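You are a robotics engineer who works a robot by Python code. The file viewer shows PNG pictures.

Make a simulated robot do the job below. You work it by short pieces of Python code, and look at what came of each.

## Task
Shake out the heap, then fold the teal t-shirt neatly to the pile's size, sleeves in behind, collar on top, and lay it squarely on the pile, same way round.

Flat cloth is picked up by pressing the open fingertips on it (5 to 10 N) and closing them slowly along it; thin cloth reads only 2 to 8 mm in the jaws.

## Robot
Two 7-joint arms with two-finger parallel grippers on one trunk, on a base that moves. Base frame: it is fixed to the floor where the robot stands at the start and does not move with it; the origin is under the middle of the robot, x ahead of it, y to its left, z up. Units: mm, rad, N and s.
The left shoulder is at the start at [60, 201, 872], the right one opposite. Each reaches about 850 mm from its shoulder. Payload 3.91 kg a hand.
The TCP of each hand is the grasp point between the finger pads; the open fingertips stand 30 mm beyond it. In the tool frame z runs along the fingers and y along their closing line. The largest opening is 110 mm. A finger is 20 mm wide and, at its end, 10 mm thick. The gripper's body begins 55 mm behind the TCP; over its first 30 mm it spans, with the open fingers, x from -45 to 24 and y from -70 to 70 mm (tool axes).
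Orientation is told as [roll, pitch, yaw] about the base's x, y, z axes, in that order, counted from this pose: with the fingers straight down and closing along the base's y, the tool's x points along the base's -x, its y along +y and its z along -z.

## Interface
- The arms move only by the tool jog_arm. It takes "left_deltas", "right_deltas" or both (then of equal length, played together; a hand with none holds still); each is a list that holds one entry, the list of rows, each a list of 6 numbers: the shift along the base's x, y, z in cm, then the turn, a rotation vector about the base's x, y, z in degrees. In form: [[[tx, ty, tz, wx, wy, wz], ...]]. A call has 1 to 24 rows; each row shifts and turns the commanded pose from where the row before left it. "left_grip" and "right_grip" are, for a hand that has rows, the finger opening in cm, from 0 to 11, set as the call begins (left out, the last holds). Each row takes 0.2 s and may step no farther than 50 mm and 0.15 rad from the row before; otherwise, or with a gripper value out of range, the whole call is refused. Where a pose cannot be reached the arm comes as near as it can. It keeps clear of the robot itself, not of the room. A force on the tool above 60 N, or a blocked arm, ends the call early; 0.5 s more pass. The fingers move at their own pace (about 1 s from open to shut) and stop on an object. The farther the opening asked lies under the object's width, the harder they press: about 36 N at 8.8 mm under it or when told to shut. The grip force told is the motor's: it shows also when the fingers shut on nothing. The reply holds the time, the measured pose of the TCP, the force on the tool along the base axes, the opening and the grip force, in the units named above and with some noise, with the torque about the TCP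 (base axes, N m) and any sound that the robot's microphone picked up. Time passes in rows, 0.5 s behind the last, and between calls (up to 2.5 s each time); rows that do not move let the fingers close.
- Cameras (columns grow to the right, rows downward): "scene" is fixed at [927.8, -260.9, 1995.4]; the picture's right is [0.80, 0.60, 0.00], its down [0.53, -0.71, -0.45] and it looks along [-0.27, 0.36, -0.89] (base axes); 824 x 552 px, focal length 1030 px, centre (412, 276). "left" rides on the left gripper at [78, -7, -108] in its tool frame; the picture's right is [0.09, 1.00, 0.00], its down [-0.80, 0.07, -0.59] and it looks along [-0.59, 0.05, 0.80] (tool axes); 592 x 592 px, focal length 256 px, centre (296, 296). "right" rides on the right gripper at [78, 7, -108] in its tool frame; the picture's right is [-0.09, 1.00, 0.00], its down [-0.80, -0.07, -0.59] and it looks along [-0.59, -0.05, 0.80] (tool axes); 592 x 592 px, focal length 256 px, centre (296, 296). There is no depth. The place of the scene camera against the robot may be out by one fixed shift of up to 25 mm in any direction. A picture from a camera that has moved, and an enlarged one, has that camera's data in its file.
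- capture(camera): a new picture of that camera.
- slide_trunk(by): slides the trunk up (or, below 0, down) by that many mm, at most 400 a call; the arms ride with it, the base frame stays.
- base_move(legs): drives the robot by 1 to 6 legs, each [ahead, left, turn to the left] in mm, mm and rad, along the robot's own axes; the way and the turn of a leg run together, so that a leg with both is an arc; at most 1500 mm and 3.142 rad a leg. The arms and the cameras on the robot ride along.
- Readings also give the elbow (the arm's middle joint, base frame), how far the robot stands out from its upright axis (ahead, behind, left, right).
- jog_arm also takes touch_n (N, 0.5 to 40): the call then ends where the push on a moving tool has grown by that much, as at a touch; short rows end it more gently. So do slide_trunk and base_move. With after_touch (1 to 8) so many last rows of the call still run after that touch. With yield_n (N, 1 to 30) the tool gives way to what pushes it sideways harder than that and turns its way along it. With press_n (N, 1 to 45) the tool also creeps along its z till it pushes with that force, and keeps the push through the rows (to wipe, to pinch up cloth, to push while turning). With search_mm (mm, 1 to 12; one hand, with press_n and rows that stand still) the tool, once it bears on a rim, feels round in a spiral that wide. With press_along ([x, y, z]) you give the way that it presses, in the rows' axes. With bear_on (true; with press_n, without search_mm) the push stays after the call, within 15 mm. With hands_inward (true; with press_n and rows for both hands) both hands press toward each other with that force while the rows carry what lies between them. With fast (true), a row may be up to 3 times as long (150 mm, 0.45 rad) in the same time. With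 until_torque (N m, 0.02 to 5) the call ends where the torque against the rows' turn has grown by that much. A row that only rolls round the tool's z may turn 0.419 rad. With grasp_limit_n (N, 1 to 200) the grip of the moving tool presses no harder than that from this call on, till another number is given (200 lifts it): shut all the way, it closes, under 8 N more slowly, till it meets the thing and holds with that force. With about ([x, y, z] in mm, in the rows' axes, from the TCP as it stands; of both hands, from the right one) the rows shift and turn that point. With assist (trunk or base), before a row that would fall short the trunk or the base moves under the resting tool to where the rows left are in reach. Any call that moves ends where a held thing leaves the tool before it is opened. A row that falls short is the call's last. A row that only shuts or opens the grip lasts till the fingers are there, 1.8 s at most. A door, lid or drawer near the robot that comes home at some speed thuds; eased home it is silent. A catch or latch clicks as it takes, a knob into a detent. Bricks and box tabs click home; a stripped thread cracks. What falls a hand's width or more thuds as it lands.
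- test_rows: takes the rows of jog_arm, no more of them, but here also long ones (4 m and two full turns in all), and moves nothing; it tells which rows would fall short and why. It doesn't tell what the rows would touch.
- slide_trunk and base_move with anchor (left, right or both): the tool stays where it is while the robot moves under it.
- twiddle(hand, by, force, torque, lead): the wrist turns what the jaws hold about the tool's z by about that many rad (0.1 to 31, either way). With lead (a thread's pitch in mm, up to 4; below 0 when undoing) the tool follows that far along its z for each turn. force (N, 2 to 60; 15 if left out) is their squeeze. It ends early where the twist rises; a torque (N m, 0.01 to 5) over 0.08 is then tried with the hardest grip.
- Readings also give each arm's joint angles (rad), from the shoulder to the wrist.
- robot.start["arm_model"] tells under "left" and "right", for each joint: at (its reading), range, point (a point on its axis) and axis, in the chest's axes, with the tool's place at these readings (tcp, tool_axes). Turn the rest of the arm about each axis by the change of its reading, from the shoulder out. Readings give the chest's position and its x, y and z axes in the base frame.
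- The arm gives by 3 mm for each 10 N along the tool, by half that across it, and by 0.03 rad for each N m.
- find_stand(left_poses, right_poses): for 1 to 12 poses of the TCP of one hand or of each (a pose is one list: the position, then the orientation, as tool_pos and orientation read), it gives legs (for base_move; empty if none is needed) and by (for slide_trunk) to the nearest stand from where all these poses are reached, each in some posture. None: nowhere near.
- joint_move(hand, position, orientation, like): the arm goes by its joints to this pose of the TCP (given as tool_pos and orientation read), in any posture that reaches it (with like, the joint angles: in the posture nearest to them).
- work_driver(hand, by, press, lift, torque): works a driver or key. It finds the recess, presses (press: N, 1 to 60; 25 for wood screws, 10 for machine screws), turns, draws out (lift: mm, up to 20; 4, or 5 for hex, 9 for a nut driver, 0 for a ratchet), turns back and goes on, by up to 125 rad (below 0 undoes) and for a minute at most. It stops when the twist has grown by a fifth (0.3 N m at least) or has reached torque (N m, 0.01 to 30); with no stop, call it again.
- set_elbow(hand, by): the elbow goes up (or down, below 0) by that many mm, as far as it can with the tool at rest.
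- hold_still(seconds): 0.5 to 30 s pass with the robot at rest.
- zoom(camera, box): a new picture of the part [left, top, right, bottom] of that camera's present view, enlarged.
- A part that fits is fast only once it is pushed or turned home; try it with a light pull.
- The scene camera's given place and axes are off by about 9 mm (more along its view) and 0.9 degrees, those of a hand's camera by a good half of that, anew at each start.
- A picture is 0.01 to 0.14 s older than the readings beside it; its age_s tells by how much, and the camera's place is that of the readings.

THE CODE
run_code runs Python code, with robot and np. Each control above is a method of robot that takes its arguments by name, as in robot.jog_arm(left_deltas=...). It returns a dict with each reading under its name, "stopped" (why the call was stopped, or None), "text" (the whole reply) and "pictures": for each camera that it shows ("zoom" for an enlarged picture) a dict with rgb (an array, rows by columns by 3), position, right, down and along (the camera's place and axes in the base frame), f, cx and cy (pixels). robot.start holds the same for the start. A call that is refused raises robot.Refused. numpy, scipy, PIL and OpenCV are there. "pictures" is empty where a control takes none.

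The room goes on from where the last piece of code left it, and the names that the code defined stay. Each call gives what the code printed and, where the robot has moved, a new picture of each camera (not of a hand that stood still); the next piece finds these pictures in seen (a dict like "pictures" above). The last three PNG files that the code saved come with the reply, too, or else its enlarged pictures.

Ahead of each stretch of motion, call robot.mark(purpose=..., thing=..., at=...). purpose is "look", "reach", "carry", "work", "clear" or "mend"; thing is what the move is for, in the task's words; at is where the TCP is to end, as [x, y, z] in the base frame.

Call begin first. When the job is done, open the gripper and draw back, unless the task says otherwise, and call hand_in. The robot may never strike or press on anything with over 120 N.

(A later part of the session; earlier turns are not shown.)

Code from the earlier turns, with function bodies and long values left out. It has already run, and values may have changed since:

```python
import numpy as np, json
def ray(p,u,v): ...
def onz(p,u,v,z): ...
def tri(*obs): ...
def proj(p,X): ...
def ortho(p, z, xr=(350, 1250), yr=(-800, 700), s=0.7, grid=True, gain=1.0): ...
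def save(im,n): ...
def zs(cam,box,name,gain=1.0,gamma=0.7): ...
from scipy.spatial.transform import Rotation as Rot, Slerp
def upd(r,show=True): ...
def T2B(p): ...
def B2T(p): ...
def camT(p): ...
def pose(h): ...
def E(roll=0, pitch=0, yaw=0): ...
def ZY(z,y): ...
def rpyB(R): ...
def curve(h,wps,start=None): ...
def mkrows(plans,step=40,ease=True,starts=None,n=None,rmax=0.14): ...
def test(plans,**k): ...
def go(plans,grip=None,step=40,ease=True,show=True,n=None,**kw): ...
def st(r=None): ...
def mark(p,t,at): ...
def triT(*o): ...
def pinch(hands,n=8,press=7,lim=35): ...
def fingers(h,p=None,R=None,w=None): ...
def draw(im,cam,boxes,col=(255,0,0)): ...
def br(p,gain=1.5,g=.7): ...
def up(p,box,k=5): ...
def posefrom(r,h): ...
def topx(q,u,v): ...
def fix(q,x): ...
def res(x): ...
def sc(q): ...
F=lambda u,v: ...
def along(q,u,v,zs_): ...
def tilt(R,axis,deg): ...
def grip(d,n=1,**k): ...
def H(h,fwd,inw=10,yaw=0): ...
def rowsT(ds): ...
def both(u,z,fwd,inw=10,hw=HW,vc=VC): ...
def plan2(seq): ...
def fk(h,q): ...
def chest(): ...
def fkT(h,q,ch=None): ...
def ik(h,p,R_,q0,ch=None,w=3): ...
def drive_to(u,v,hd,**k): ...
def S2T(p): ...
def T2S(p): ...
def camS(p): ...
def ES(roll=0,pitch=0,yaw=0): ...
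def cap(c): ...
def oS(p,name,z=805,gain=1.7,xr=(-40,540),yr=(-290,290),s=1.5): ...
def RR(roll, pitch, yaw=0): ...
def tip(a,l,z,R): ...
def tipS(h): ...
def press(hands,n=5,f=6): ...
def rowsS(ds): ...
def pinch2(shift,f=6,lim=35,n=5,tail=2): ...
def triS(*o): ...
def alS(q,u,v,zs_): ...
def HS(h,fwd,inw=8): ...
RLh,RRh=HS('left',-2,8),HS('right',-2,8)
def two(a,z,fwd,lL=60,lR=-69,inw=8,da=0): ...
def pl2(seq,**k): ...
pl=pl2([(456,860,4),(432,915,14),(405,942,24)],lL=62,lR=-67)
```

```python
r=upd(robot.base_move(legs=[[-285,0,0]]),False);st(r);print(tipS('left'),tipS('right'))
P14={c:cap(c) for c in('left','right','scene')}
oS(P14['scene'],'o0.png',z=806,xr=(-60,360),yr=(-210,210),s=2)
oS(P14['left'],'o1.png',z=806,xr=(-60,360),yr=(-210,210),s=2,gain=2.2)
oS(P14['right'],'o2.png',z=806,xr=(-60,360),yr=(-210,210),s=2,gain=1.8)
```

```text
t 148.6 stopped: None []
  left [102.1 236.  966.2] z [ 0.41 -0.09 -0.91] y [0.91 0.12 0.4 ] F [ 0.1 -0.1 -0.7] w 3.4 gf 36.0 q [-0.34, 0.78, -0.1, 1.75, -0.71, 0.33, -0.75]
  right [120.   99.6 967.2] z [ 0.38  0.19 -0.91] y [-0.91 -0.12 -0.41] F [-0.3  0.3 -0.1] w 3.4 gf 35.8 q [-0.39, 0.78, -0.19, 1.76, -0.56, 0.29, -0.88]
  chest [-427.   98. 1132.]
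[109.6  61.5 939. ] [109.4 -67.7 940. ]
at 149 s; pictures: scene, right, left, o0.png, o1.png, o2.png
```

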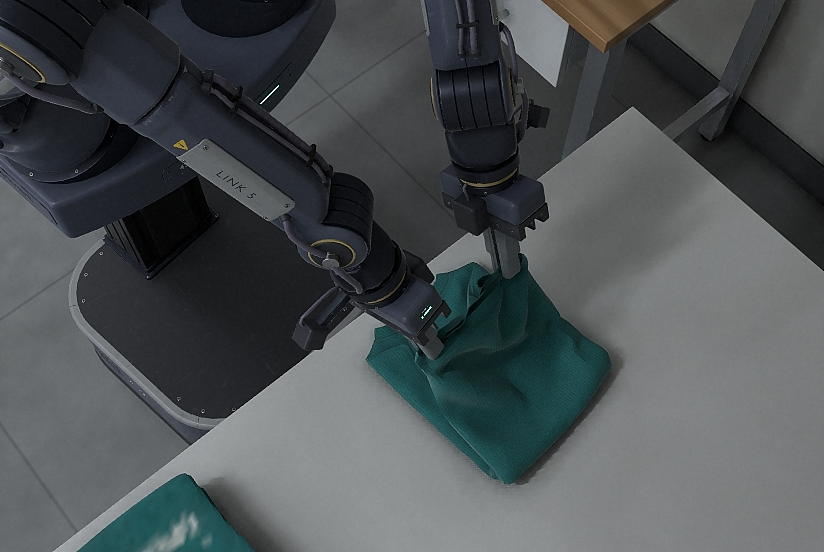

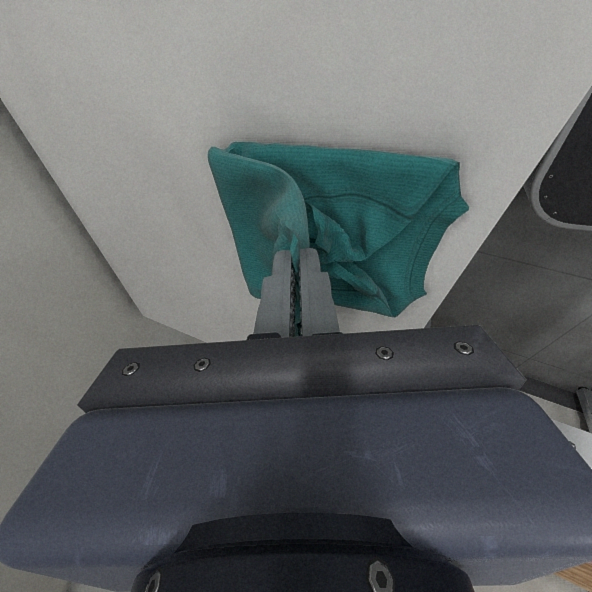

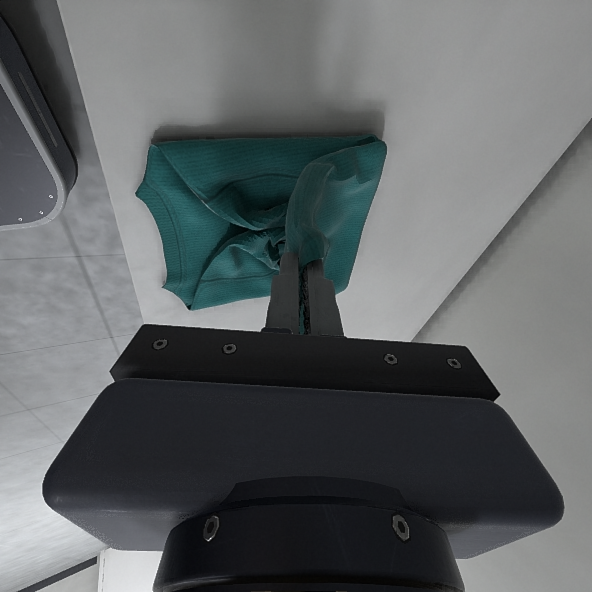

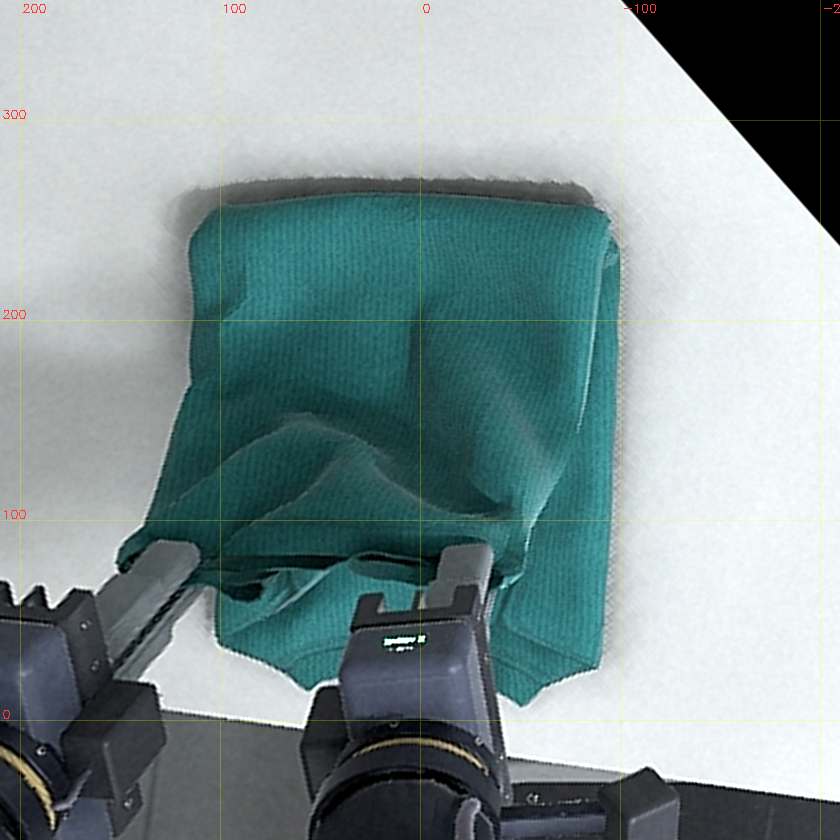

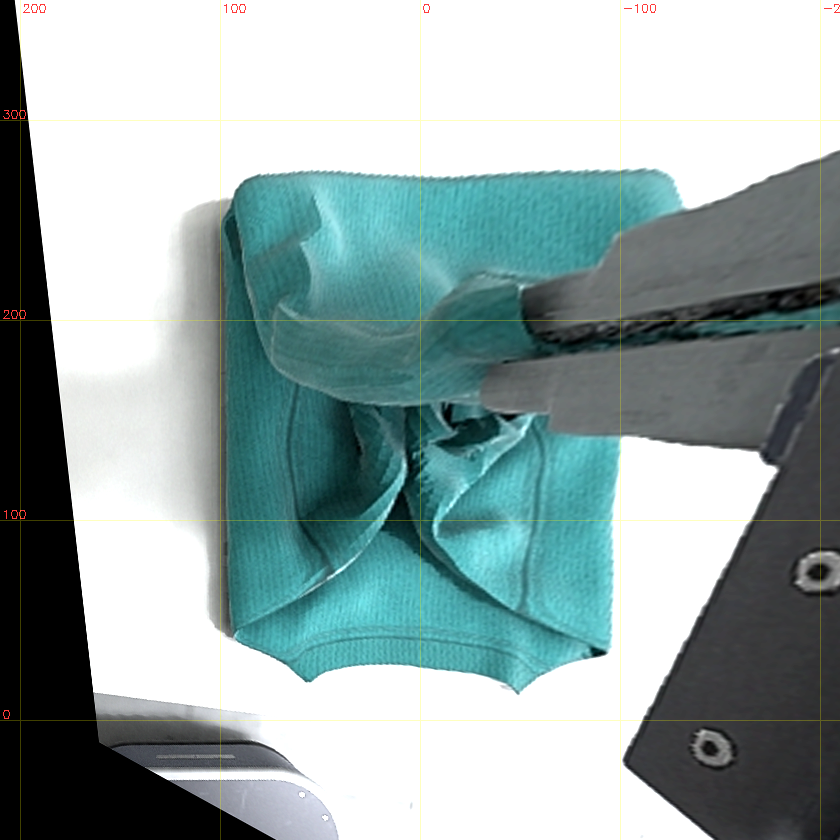

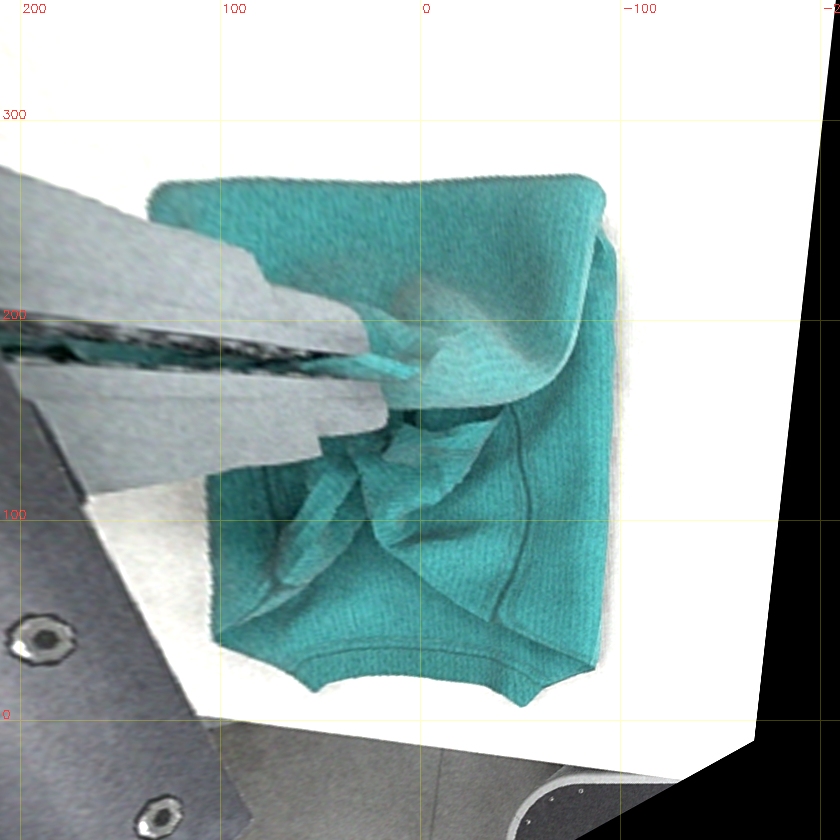

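```python
pl=pl2([(82,895,32),(60,850,40),(51,826,43)],lL=67,lR=-62,da=5);test(pl,step=20)
r=go(pl,step=20);print(tipS('left'),tipS('right'))
P14={c:cap(c) for c in('left','right','scene')}
oS(P14['scene'],'o0.png',z=812,xr=(-60,360),yr=(-210,210),s=2)
```

```text
7 rows; every row is in reach
t 151.6 stopped: None ["left joints allow a turn about the tool's z of: [0.0, -6.283]", "right joints allow a turn about the tool's z of: [6.283, 0.0]"]
  left [ 40.  233.7 847.5] z [ 0.69 -0.05 -0.73] y [0.73 0.1  0.68] F [-0.2  0.3 -0.2] w 3.4 gf 36.1 q [-0.41, 1.14, -0.26, 2.08, 0.21, -0.74, -1.58]
  right [ 53.8  96.5 847.2] z [ 0.65  0.23 -0.73] y [-0.73 -0.09 -0.68] F [-0.1  0.5  0.1] w 3.4 gf 36.1 q [-0.91, 1.4, -0.75, 2.09, -0.13, -0.72, -0.73]
  chest [-427.   98. 1132.]
[ 56.   67.5 825.7] [ 51.5 -62.1 825.4]
at 152 s; pictures: scene, right, left, o0.png
```

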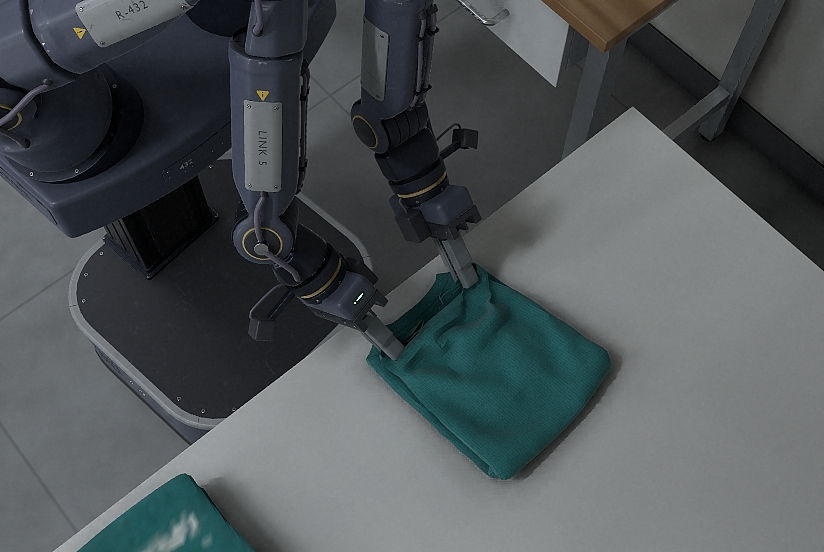

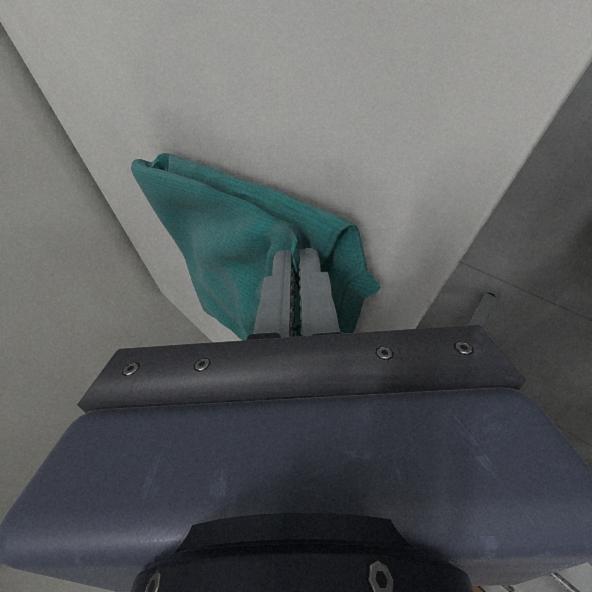

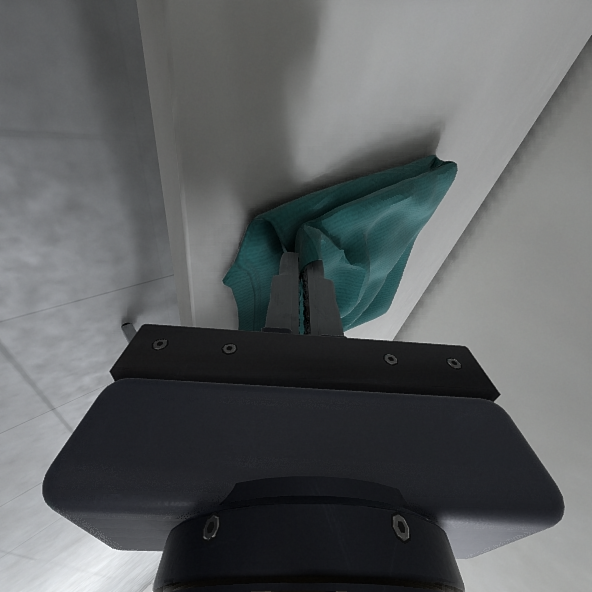

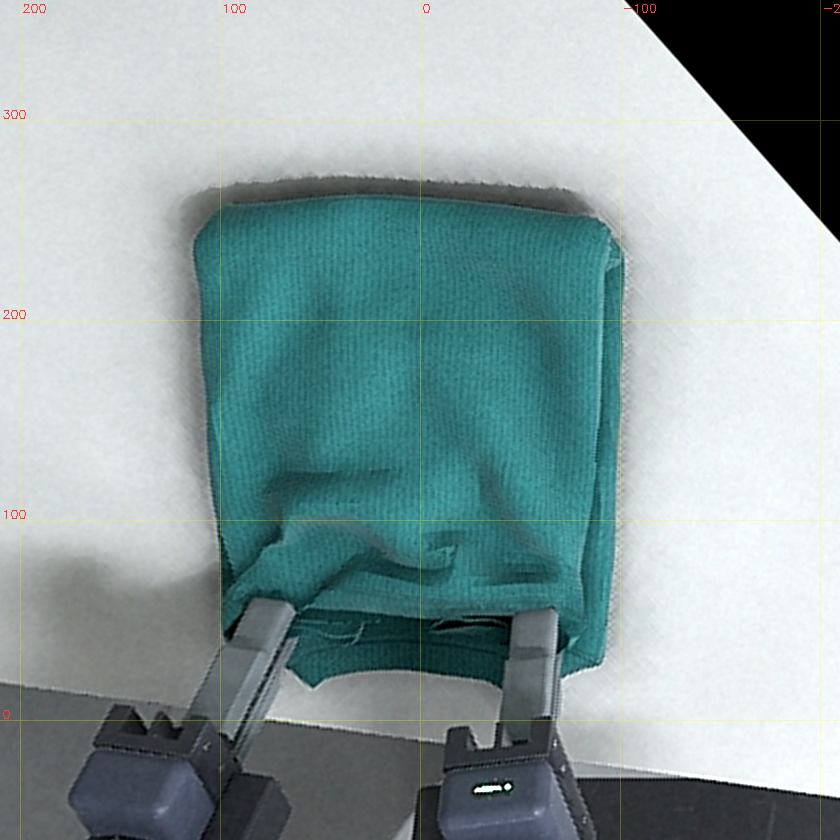

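```python
zf=zs('scene',[355,250,545,400],'z1.png',2.0)
zL2=zs('left',[210,140,470,350],'z2.png',2.4)
zR2=zs('right',[120,140,390,350],'z3.png',2.0)
```

```text
at 152 s; pictures: z1.png, z2.png, z3.png
```

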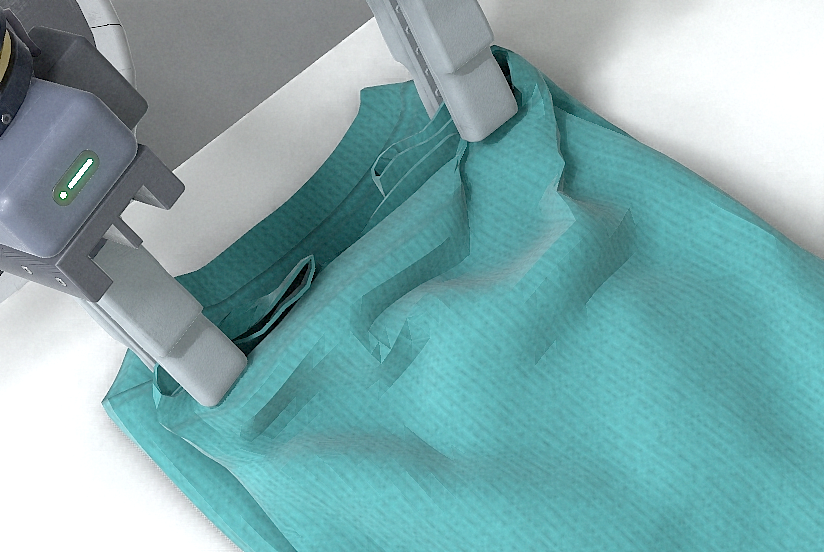

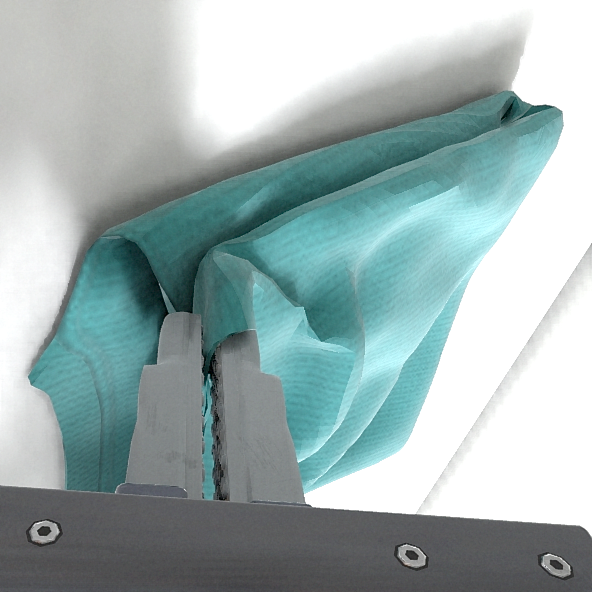

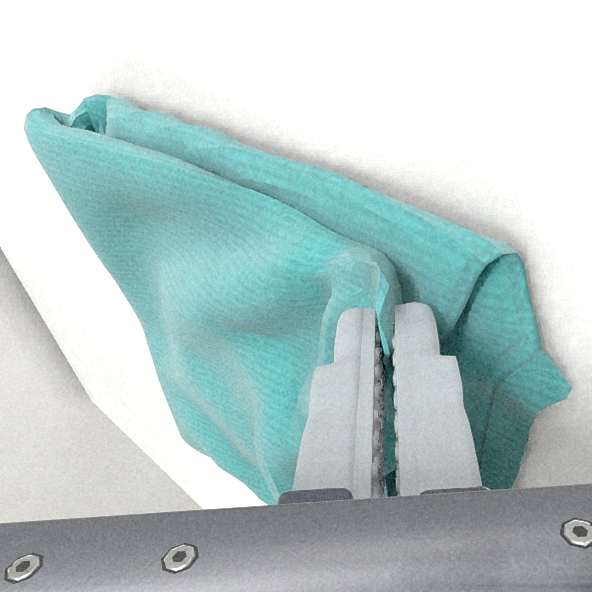

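```python
mark('clear','hem of the teal t-shirt, laid on the shoulders',two(30,880,34)[0][0])
r=grip({'left':20,'right':20})
pl=pl2([(28,846,43),(34,880,32)],lL=67,lR=-62,da=5);test(pl,step=20)
r=go(pl,step=20)
P15={c:cap(c) for c in('left','right','scene')}
zf=zs('scene',[350,240,630,490],'z1.png',2.0)
oS(sc(zf),'o0.png',z=815,xr=(-40,300),yr=(-170,170),s=2.4)
```

```text
t 156.8 stopped: None ["left joints allow a turn about the tool's z of: [0.0, -6.283]", "right joints allow a turn about the tool's z of: [6.283, 0.0]"]
  left [ 40.3 233.1 847.9] z [ 0.68 -0.05 -0.73] y [0.73 0.1  0.68] F [ 0.1  0.2 -0.4] w 20.4 gf 0.0 q [-0.42, 1.14, -0.26, 2.08, 0.21, -0.73, -1.58]
  right [ 53.3  96.9 847.5] z [ 0.65  0.23 -0.73] y [-0.73 -0.09 -0.68] F [-0.2  0.1  0.1] w 20.6 gf 0.0 q [-0.91, 1.4, -0.75, 2.09, -0.13, -0.72, -0.73]
  chest [-427.   98. 1132.]
5 rows; every row is in reach
t 158.3 stopped: None ["left joints allow a turn about the tool's z of: [1.571, -6.283]", "right joints allow a turn about the tool's z of: [6.283, -1.571]"]
  left [ 27.5 232.  905.3] z [ 0.54 -0.07 -0.84] y [0.84 0.11 0.53] F [ 0.1  0.2 -0.7] w 20.4 gf 0.0 q [-0.53, 0.89, -0.33, 2.11, 0.3, -0.32, -1.64]
  right [ 41.1  94.  905.1] z [ 0.5   0.21 -0.84] y [-0.84 -0.11 -0.53] F [-0.2 -0.  -0.1] w 20.6 gf 0.2 q [-0.85, 1.03, -0.69, 2.12, -0.43, -0.34, -0.69]
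  chest [-427.   98. 1132.]
at 158 s; pictures: scene, right, left, z1.png, o0.png
```

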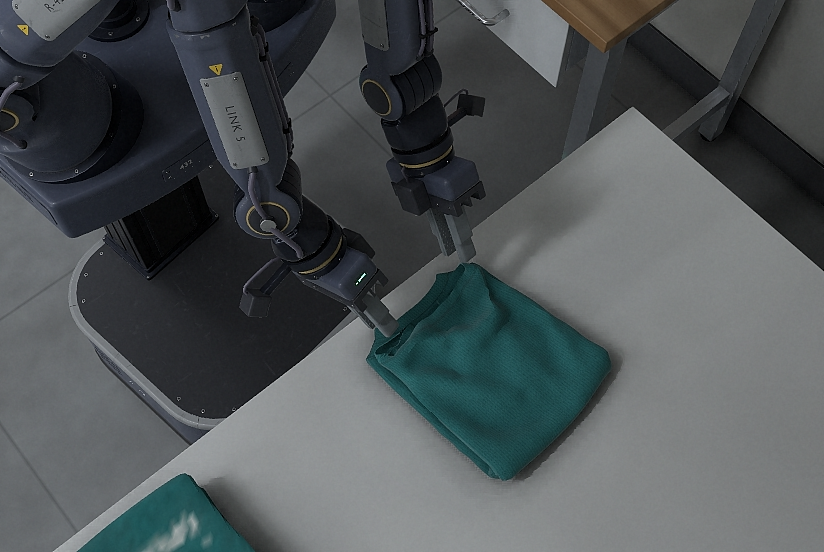

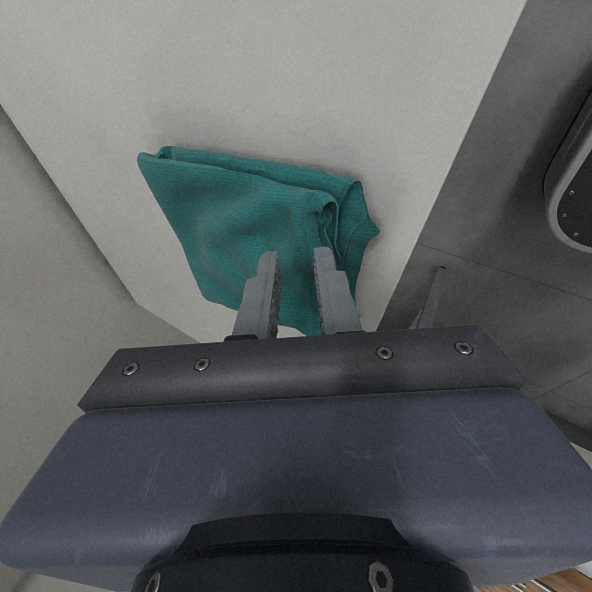

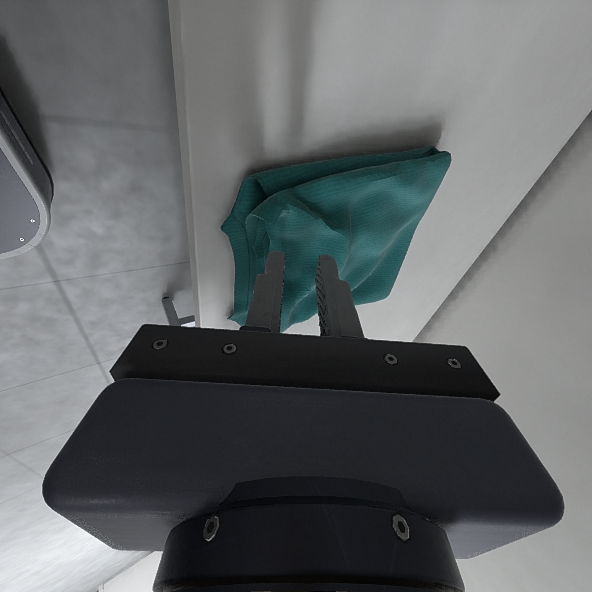

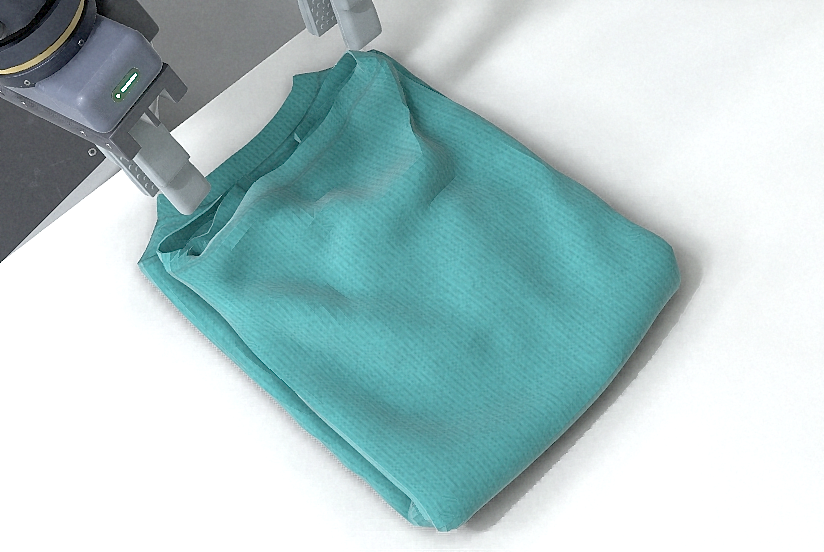

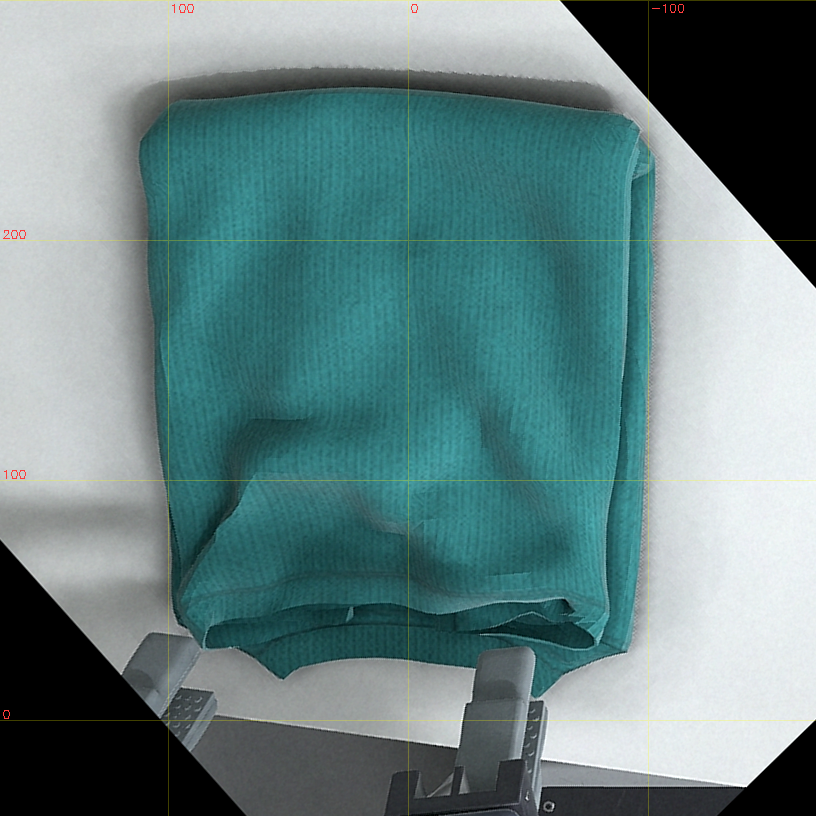

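```python
mark('work','slide the folded teal t-shirt to the table edge',two(36,815,26)[0][0])
pl=pl2([(100,880,27),(134,852,25),(124,830,25),(116,822,25)],lL=68,lR=-62,da=3);test(pl,step=24)
r=go(pl,step=24,show=False)
r=press(['left','right'],n=5,f=3)
```

```text
7 rows; every row is in reach
t 161.7 stopped: None ["left joints allow a turn about the tool's z of: [3.665, -6.283]", "right joints allow a turn about the tool's z of: [6.109, -3.665]"]
  left [109.5 243.5 845.3] z [ 0.43 -0.08 -0.9 ] y [0.9  0.12 0.42] F [0.7 0.4 1.6] w 20.2 gf 0.1 q [-0.39, 1.11, -0.32, 1.7, 0.25, -0.02, -1.64]
  right [125.2 106.5 845.7] z [ 0.39  0.19 -0.9 ] y [-0.9  -0.12 -0.42] F [ 0.  -0.2  1.6] w 20.2 gf 0.0 q [-0.44, 1.12, -0.36, 1.7, -0.65, -0.03, -0.69]
  chest [-427.   98. 1132.]
[array([118.5,  67.9, 818.4]), array([115.9, -61.6, 818.7])]
at 162 s; pictures: scene, right, left
```

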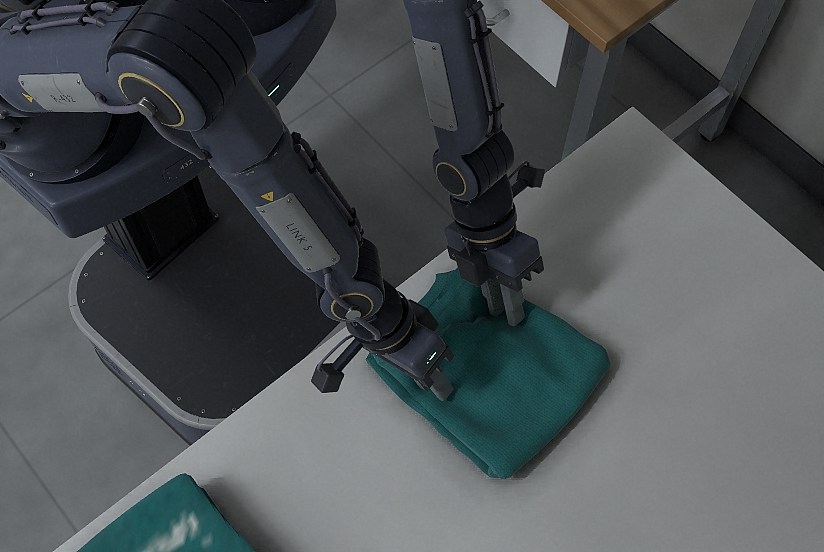

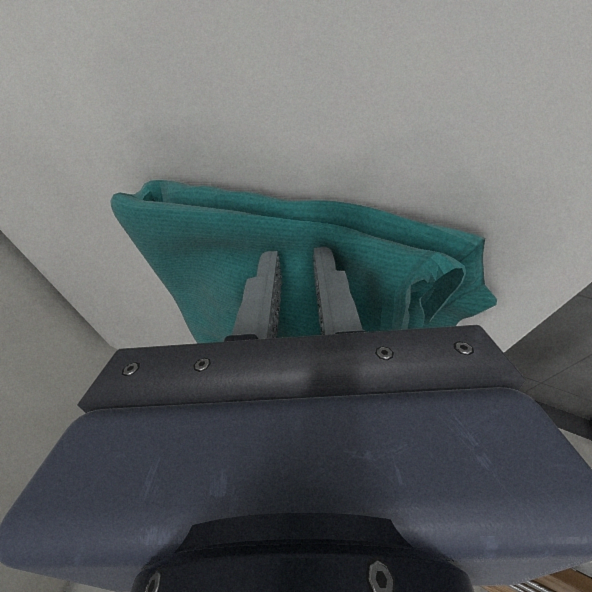

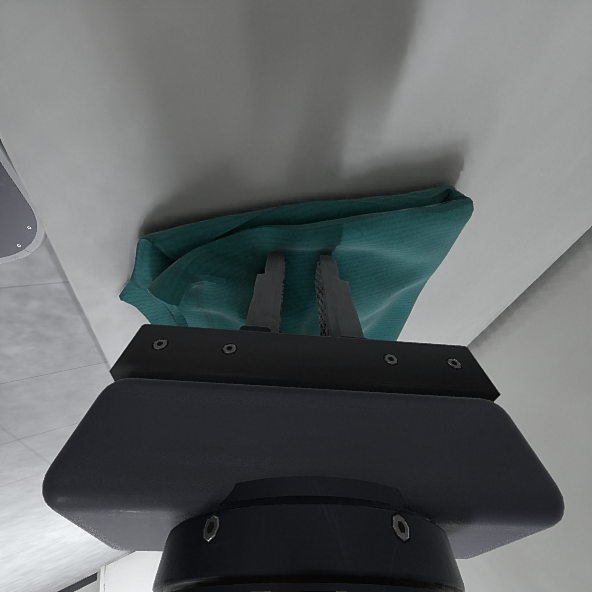

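```python
def rigid(P0,c0,c1,Rd):
    return {h:(np.asarray(c1,float)+Rd@(p-np.asarray(c0,float)),Rd@R_) for h,(p,R_) in P0.items()}
Rz=lambda d:Rot.from_euler('z',d,degrees=True).as_matrix()
Ry=lambda d:Rot.from_euler('y',d,degrees=True).as_matrix()
cur={h:pose(h) for h in('left','right')}
c0=S2T((66,3,800));print(c0)
g=rigid(cur,c0,(0,168,800),Rz(-7.4))
pl={h:[g[h]] for h in g};test(pl,step=9)
r=go(pl,step=9,press_n=4,press_along=[0,0,-1])
P16={c:cap(c) for c in('left','right','scene')}
def oT(p,name,z=810,gain=1.7,xr=(-100,260),yr=(-10,350),s=2.2): save(ortho(camT(p),z,xr=xr,yr=yr,s=s,gain=gain),name)
oT(P16['scene'],'o0.png')
```

```text
[ 79.02345649 169.70256838 800.        ]
10 rows; every row is in reach
t 164.2 stopped: None ["left joints allow a turn about the tool's z of: [2.094, -6.283]", "right joints allow a turn about the tool's z of: [6.283, -1.745]"]
  left [ 40.1 237.5 844.5] z [ 0.42 -0.13 -0.9 ] y [0.91 0.   0.42] F [ 1.1 -0.2  3.2] w 20.1 gf 0.1 q [-0.33, 1.03, -0.23, 1.95, 0.13, -0.2, -1.69]
  right [ 37.3  99.5 844.2] z [ 0.42  0.14 -0.9 ] y [-0.9  -0.01 -0.43] F [1.1 0.  4.8] w 20.1 gf 0.0 q [-0.77, 1.19, -0.6, 2.0, -0.38, -0.27, -0.58]
  chest [-427.   98. 1132.]
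at 164 s; pictures: scene, right, left, o0.png
```

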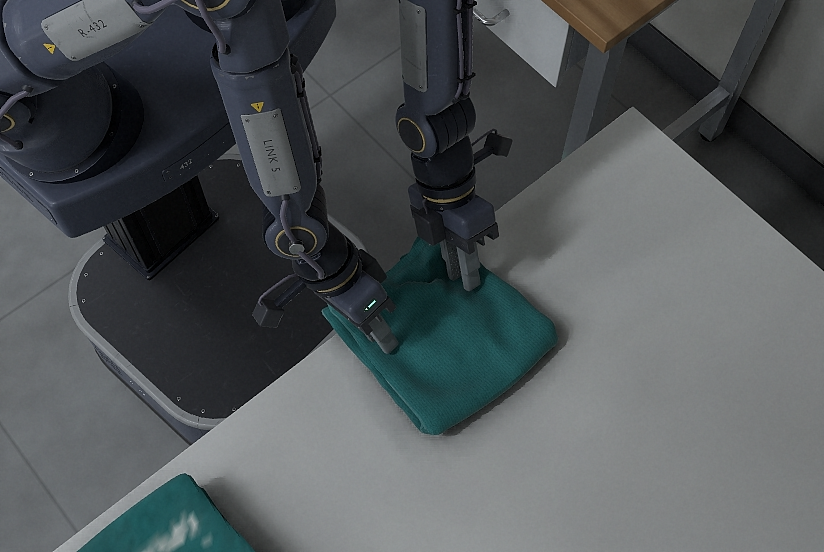

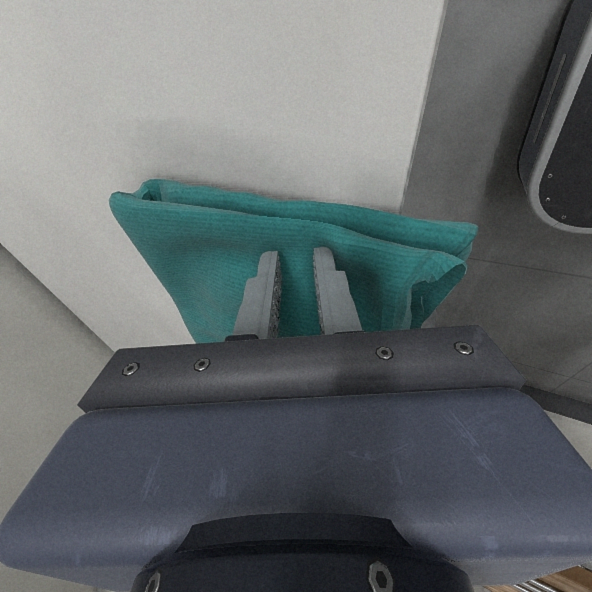

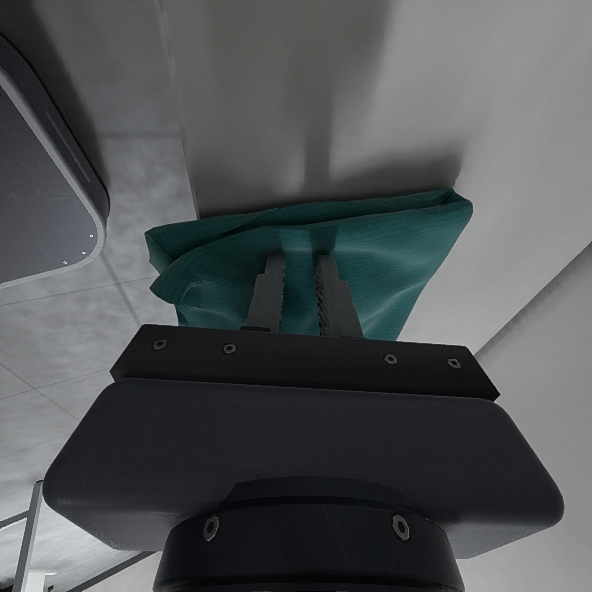

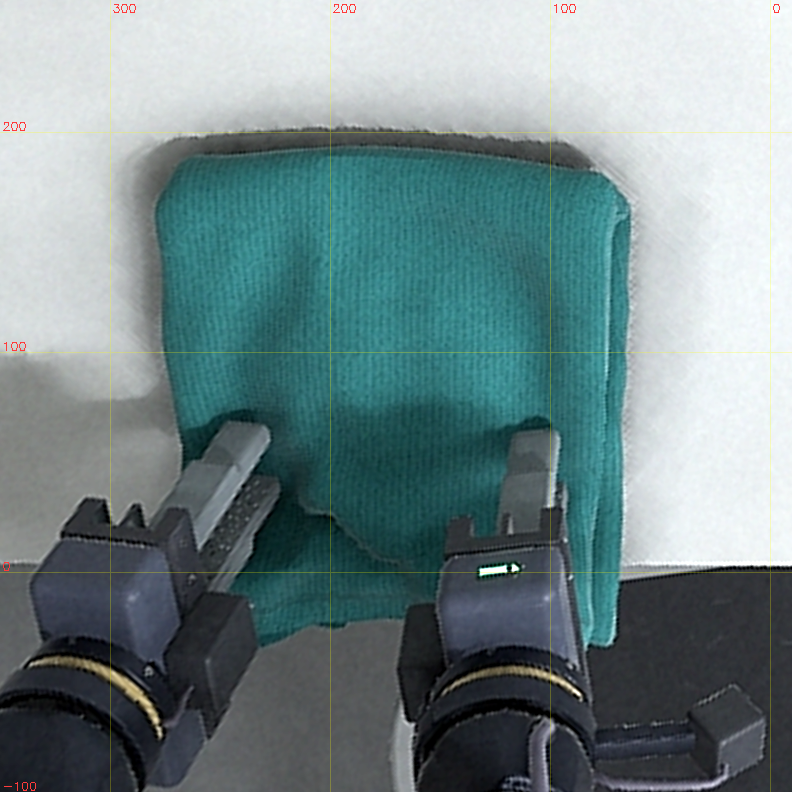

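```python
def tipT(u,v,z,R): return (np.array([u,v,z],float)-30*R[:,2],R)
def tT(h):
    p,R=pose(h);return np.round(p+30*R[:,2],1)
mark('reach','overhanging collar end of the folded teal t-shirt',tipT(-4,232,803,H('left',58,6))[0])
pl={'left':[tipT(52,233,850,H('left',27,8)),tipT(48,234,880,H('left',36,8,4))],'right':[tipT(50,104,850,H('right',27,8)),tipT(40,104,880,H('right',36,8,4))]}
r=go(pl,step=24,show=False)
r=drive_to(-540,160,0)
print(tT('left'),tT('right'))
P17={c:cap(c) for c in('left','right','scene')}
zL2=zs('left',[170,60,450,340],'z2.png',2.4)
zR2=zs('right',[130,60,410,340],'z3.png',2.0)
zf=zs('scene',[290,210,580,450],'z1.png',2.0)
```

```text
leg [-108.21    69.36    -0.135]
t 167.7 stopped: None []
  left [-68.7 236.1 901.8] z [ 0.57 -0.18 -0.8 ] y [ 0.81 -0.05  0.59] F [-0.1  0.3 -0.3] w 20.4 gf 0.0 q [-0.44, 0.9, -0.27, 2.13, 0.18, -0.44, -1.65]
  right [-93.7 101.1 903.4] z [ 0.59  0.1  -0.8 ] y [-0.81  0.05 -0.59] F [-0.2 -0.   0.2] w 20.6 gf 0.1 q [-1.01, 1.15, -0.77, 2.19, -0.27, -0.45, -0.63]
  chest [-540.  160. 1132.]
heading 0.1
[-51.5 230.7 877.8] [-76.1 104.1 879.3]
at 168 s; pictures: scene, right, left, z2.png, z3.png, z1.png
```

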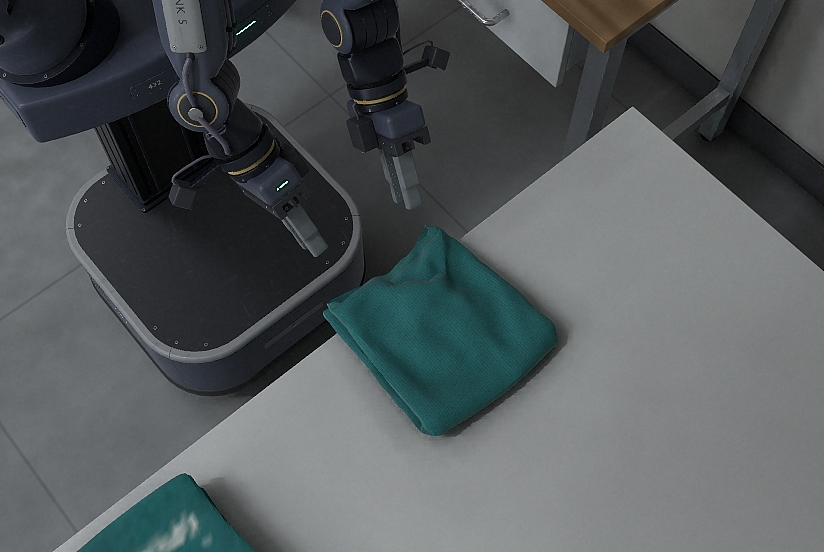

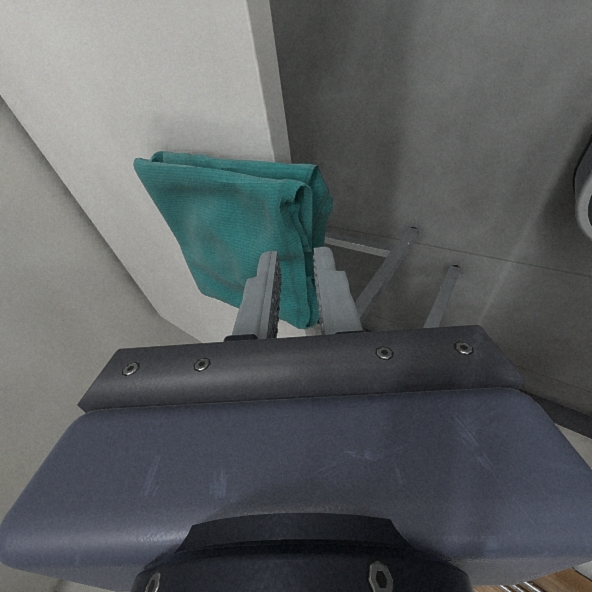

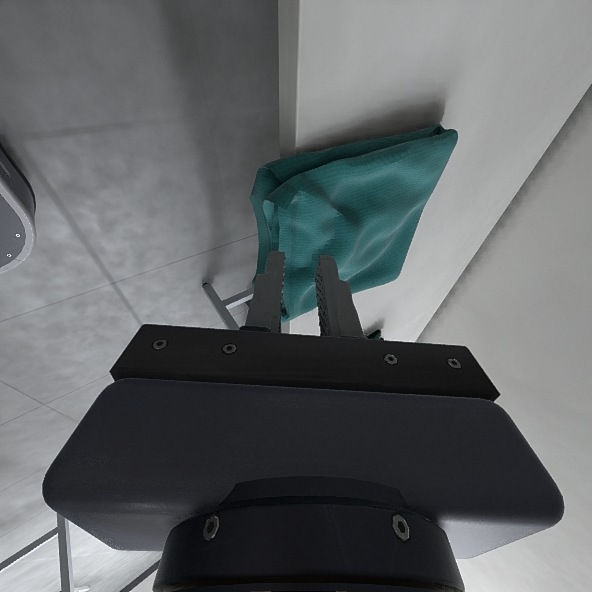

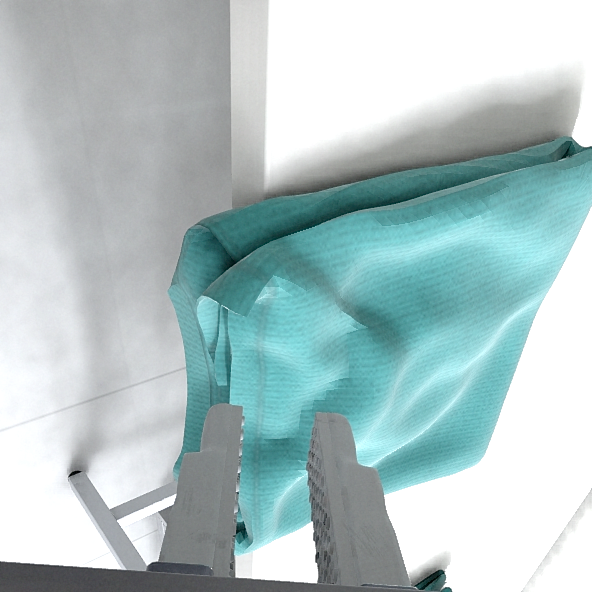

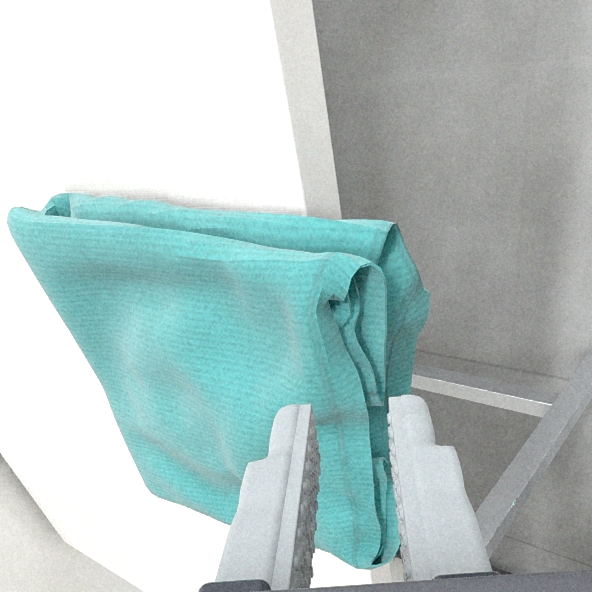

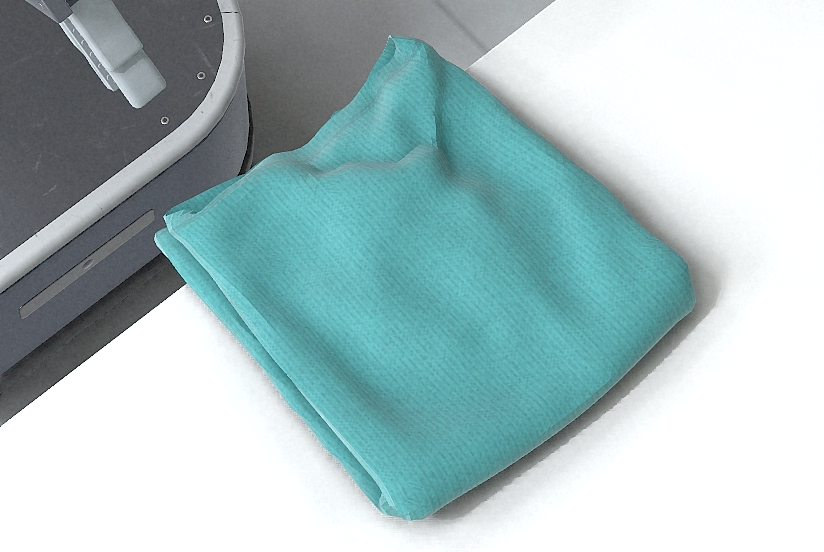

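```python
print('R shoulder',triT((zR2,392,221),(sc(zf),157,238)))
print('R collar tip',triT((zR2,429,292),(zL2,175,472)))
print('hem R',triT((zR2,380,268),(sc(zf),165,215)),'hem L',triT((zL2,200,297),(sc(zf),391,37)))
print('L shoulder',along(zL2,195,226,(790,800,810)),'L collar tip',along(zL2,170,290,(760,770,780,790)))
print('edge',along(zL2,266,100,(799,)),along(zR2,287,100,(799,)),along(sc(zf),100,351,(799,)),along(sc(zf),520,28,(799,)))
print('far corners',triT((zR2,10,215),(sc(zf),425,516)),triT((P17['left'],457,132),(sc(zf),693,300)))
oT(sc(zf),'o0.png',z=815)
```

```text
R shoulder (array([-36.5,  76.9, 788.3]), array([0.5, 0.5]))
R collar tip (array([-34.8, 113.5, 764.9]), array([2.8, 2.8]))
hem R (array([-39.1,  87.3, 802.9]), array([1.2, 1.2])) hem L (array([-37.1, 244.8, 818.6]), array([2.3, 2.3]))
L shoulder [[-23.0, 254.0, 790.0], [-29.0, 259.0, 800.0], [-34.0, 263.0, 810.0]] L collar tip [[-22.0, 217.0, 760.0], [-26.0, 222.0, 770.0], [-31.0, 228.0, 780.0], [-36.0, 233.0, 790.0]]
edge [[1.0, 292.0, 799.0]] [[-4.0, 35.0, 799.0]] [[-1.0, 11.0, 799.0]] [[0.0, 313.0, 799.0]]
far corners (array([186.2,  73.6, 826.5]), array([1.5, 1.5])) (array([189.3, 261.1, 823.4]), array([0., 0.]))
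at 168 s; pictures: o0.png
```

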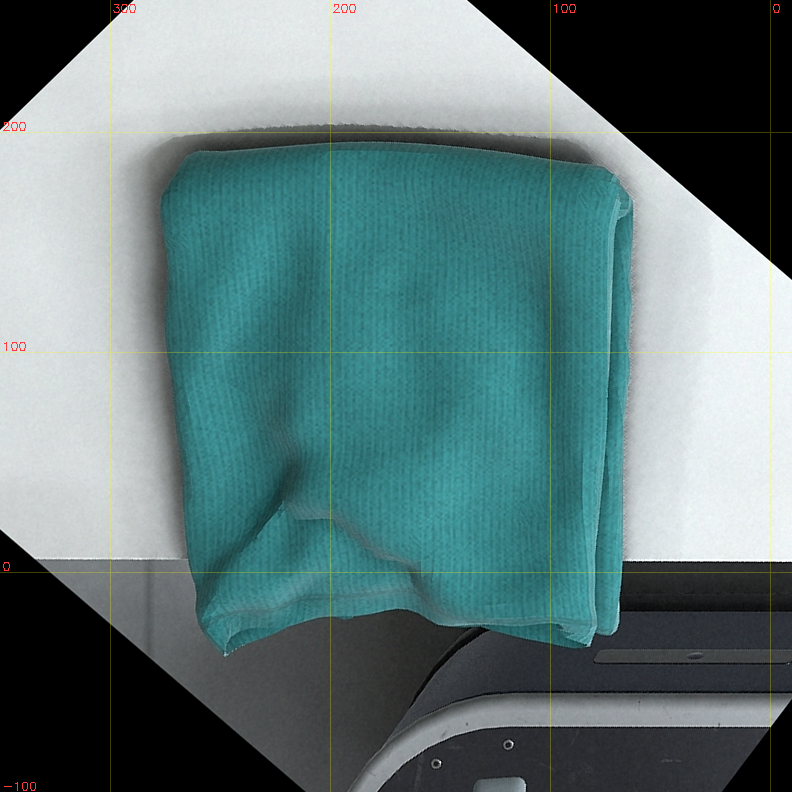

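```python
GL,GR=H('left',86,7),H('right',86,7)
pl={'left':[tipT(-85,238,845,H('left',62,7)),tipT(-72,238,803,GL),tipT(-6,238,802,GL)],
    'right':[tipT(-92,97,845,H('right',62,7)),tipT(-72,97,803,GR),tipT(-6,97,802,GR)]}
test(pl,step=30)
```

```text
12 rows; every row is in reach
at 168 s; pictures: scene
```

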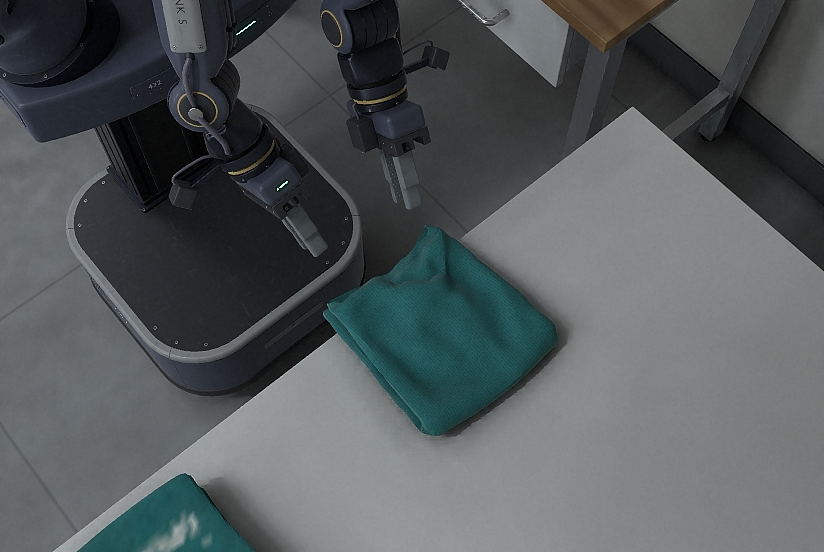

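```python
r=go(pl,grip={'left':100,'right':100},step=28)
print(tT('left'),tT('right'))
zL2=zs('left',[150,100,450,350],'z2.png',2.4)
zR2=zs('right',[140,100,440,350],'z3.png',2.0)
```

```text
t 173.0 stopped: None ["left joints allow a turn about the tool's z of: [1.396, -5.76]", "right joints allow a turn about the tool's z of: [5.76, -2.094]"]
  left [-35.5 241.5 804.1] z [ 0.99 -0.12 -0.07] y [0.07 0.01 1.  ] F [ 0.   0.3 -0.2] w 100.0 gf 0.0 q [0.35, 1.69, 0.22, 1.78, -0.44, -1.68, -2.25]
  right [-35.4  93.1 804.1] z [ 0.99  0.12 -0.07] y [-0.08 -0.   -1.  ] F [-0.3 -0.3  0.1] w 99.6 gf 0.1 q [-0.6, 1.83, -0.48, 1.78, 0.51, -1.62, -1.27]
  chest [-540.  160. 1133.]
[ -5.8 237.9 802. ] [ -5.7  96.8 801.9]
at 173 s; pictures: scene, right, left, z2.png, z3.png
```

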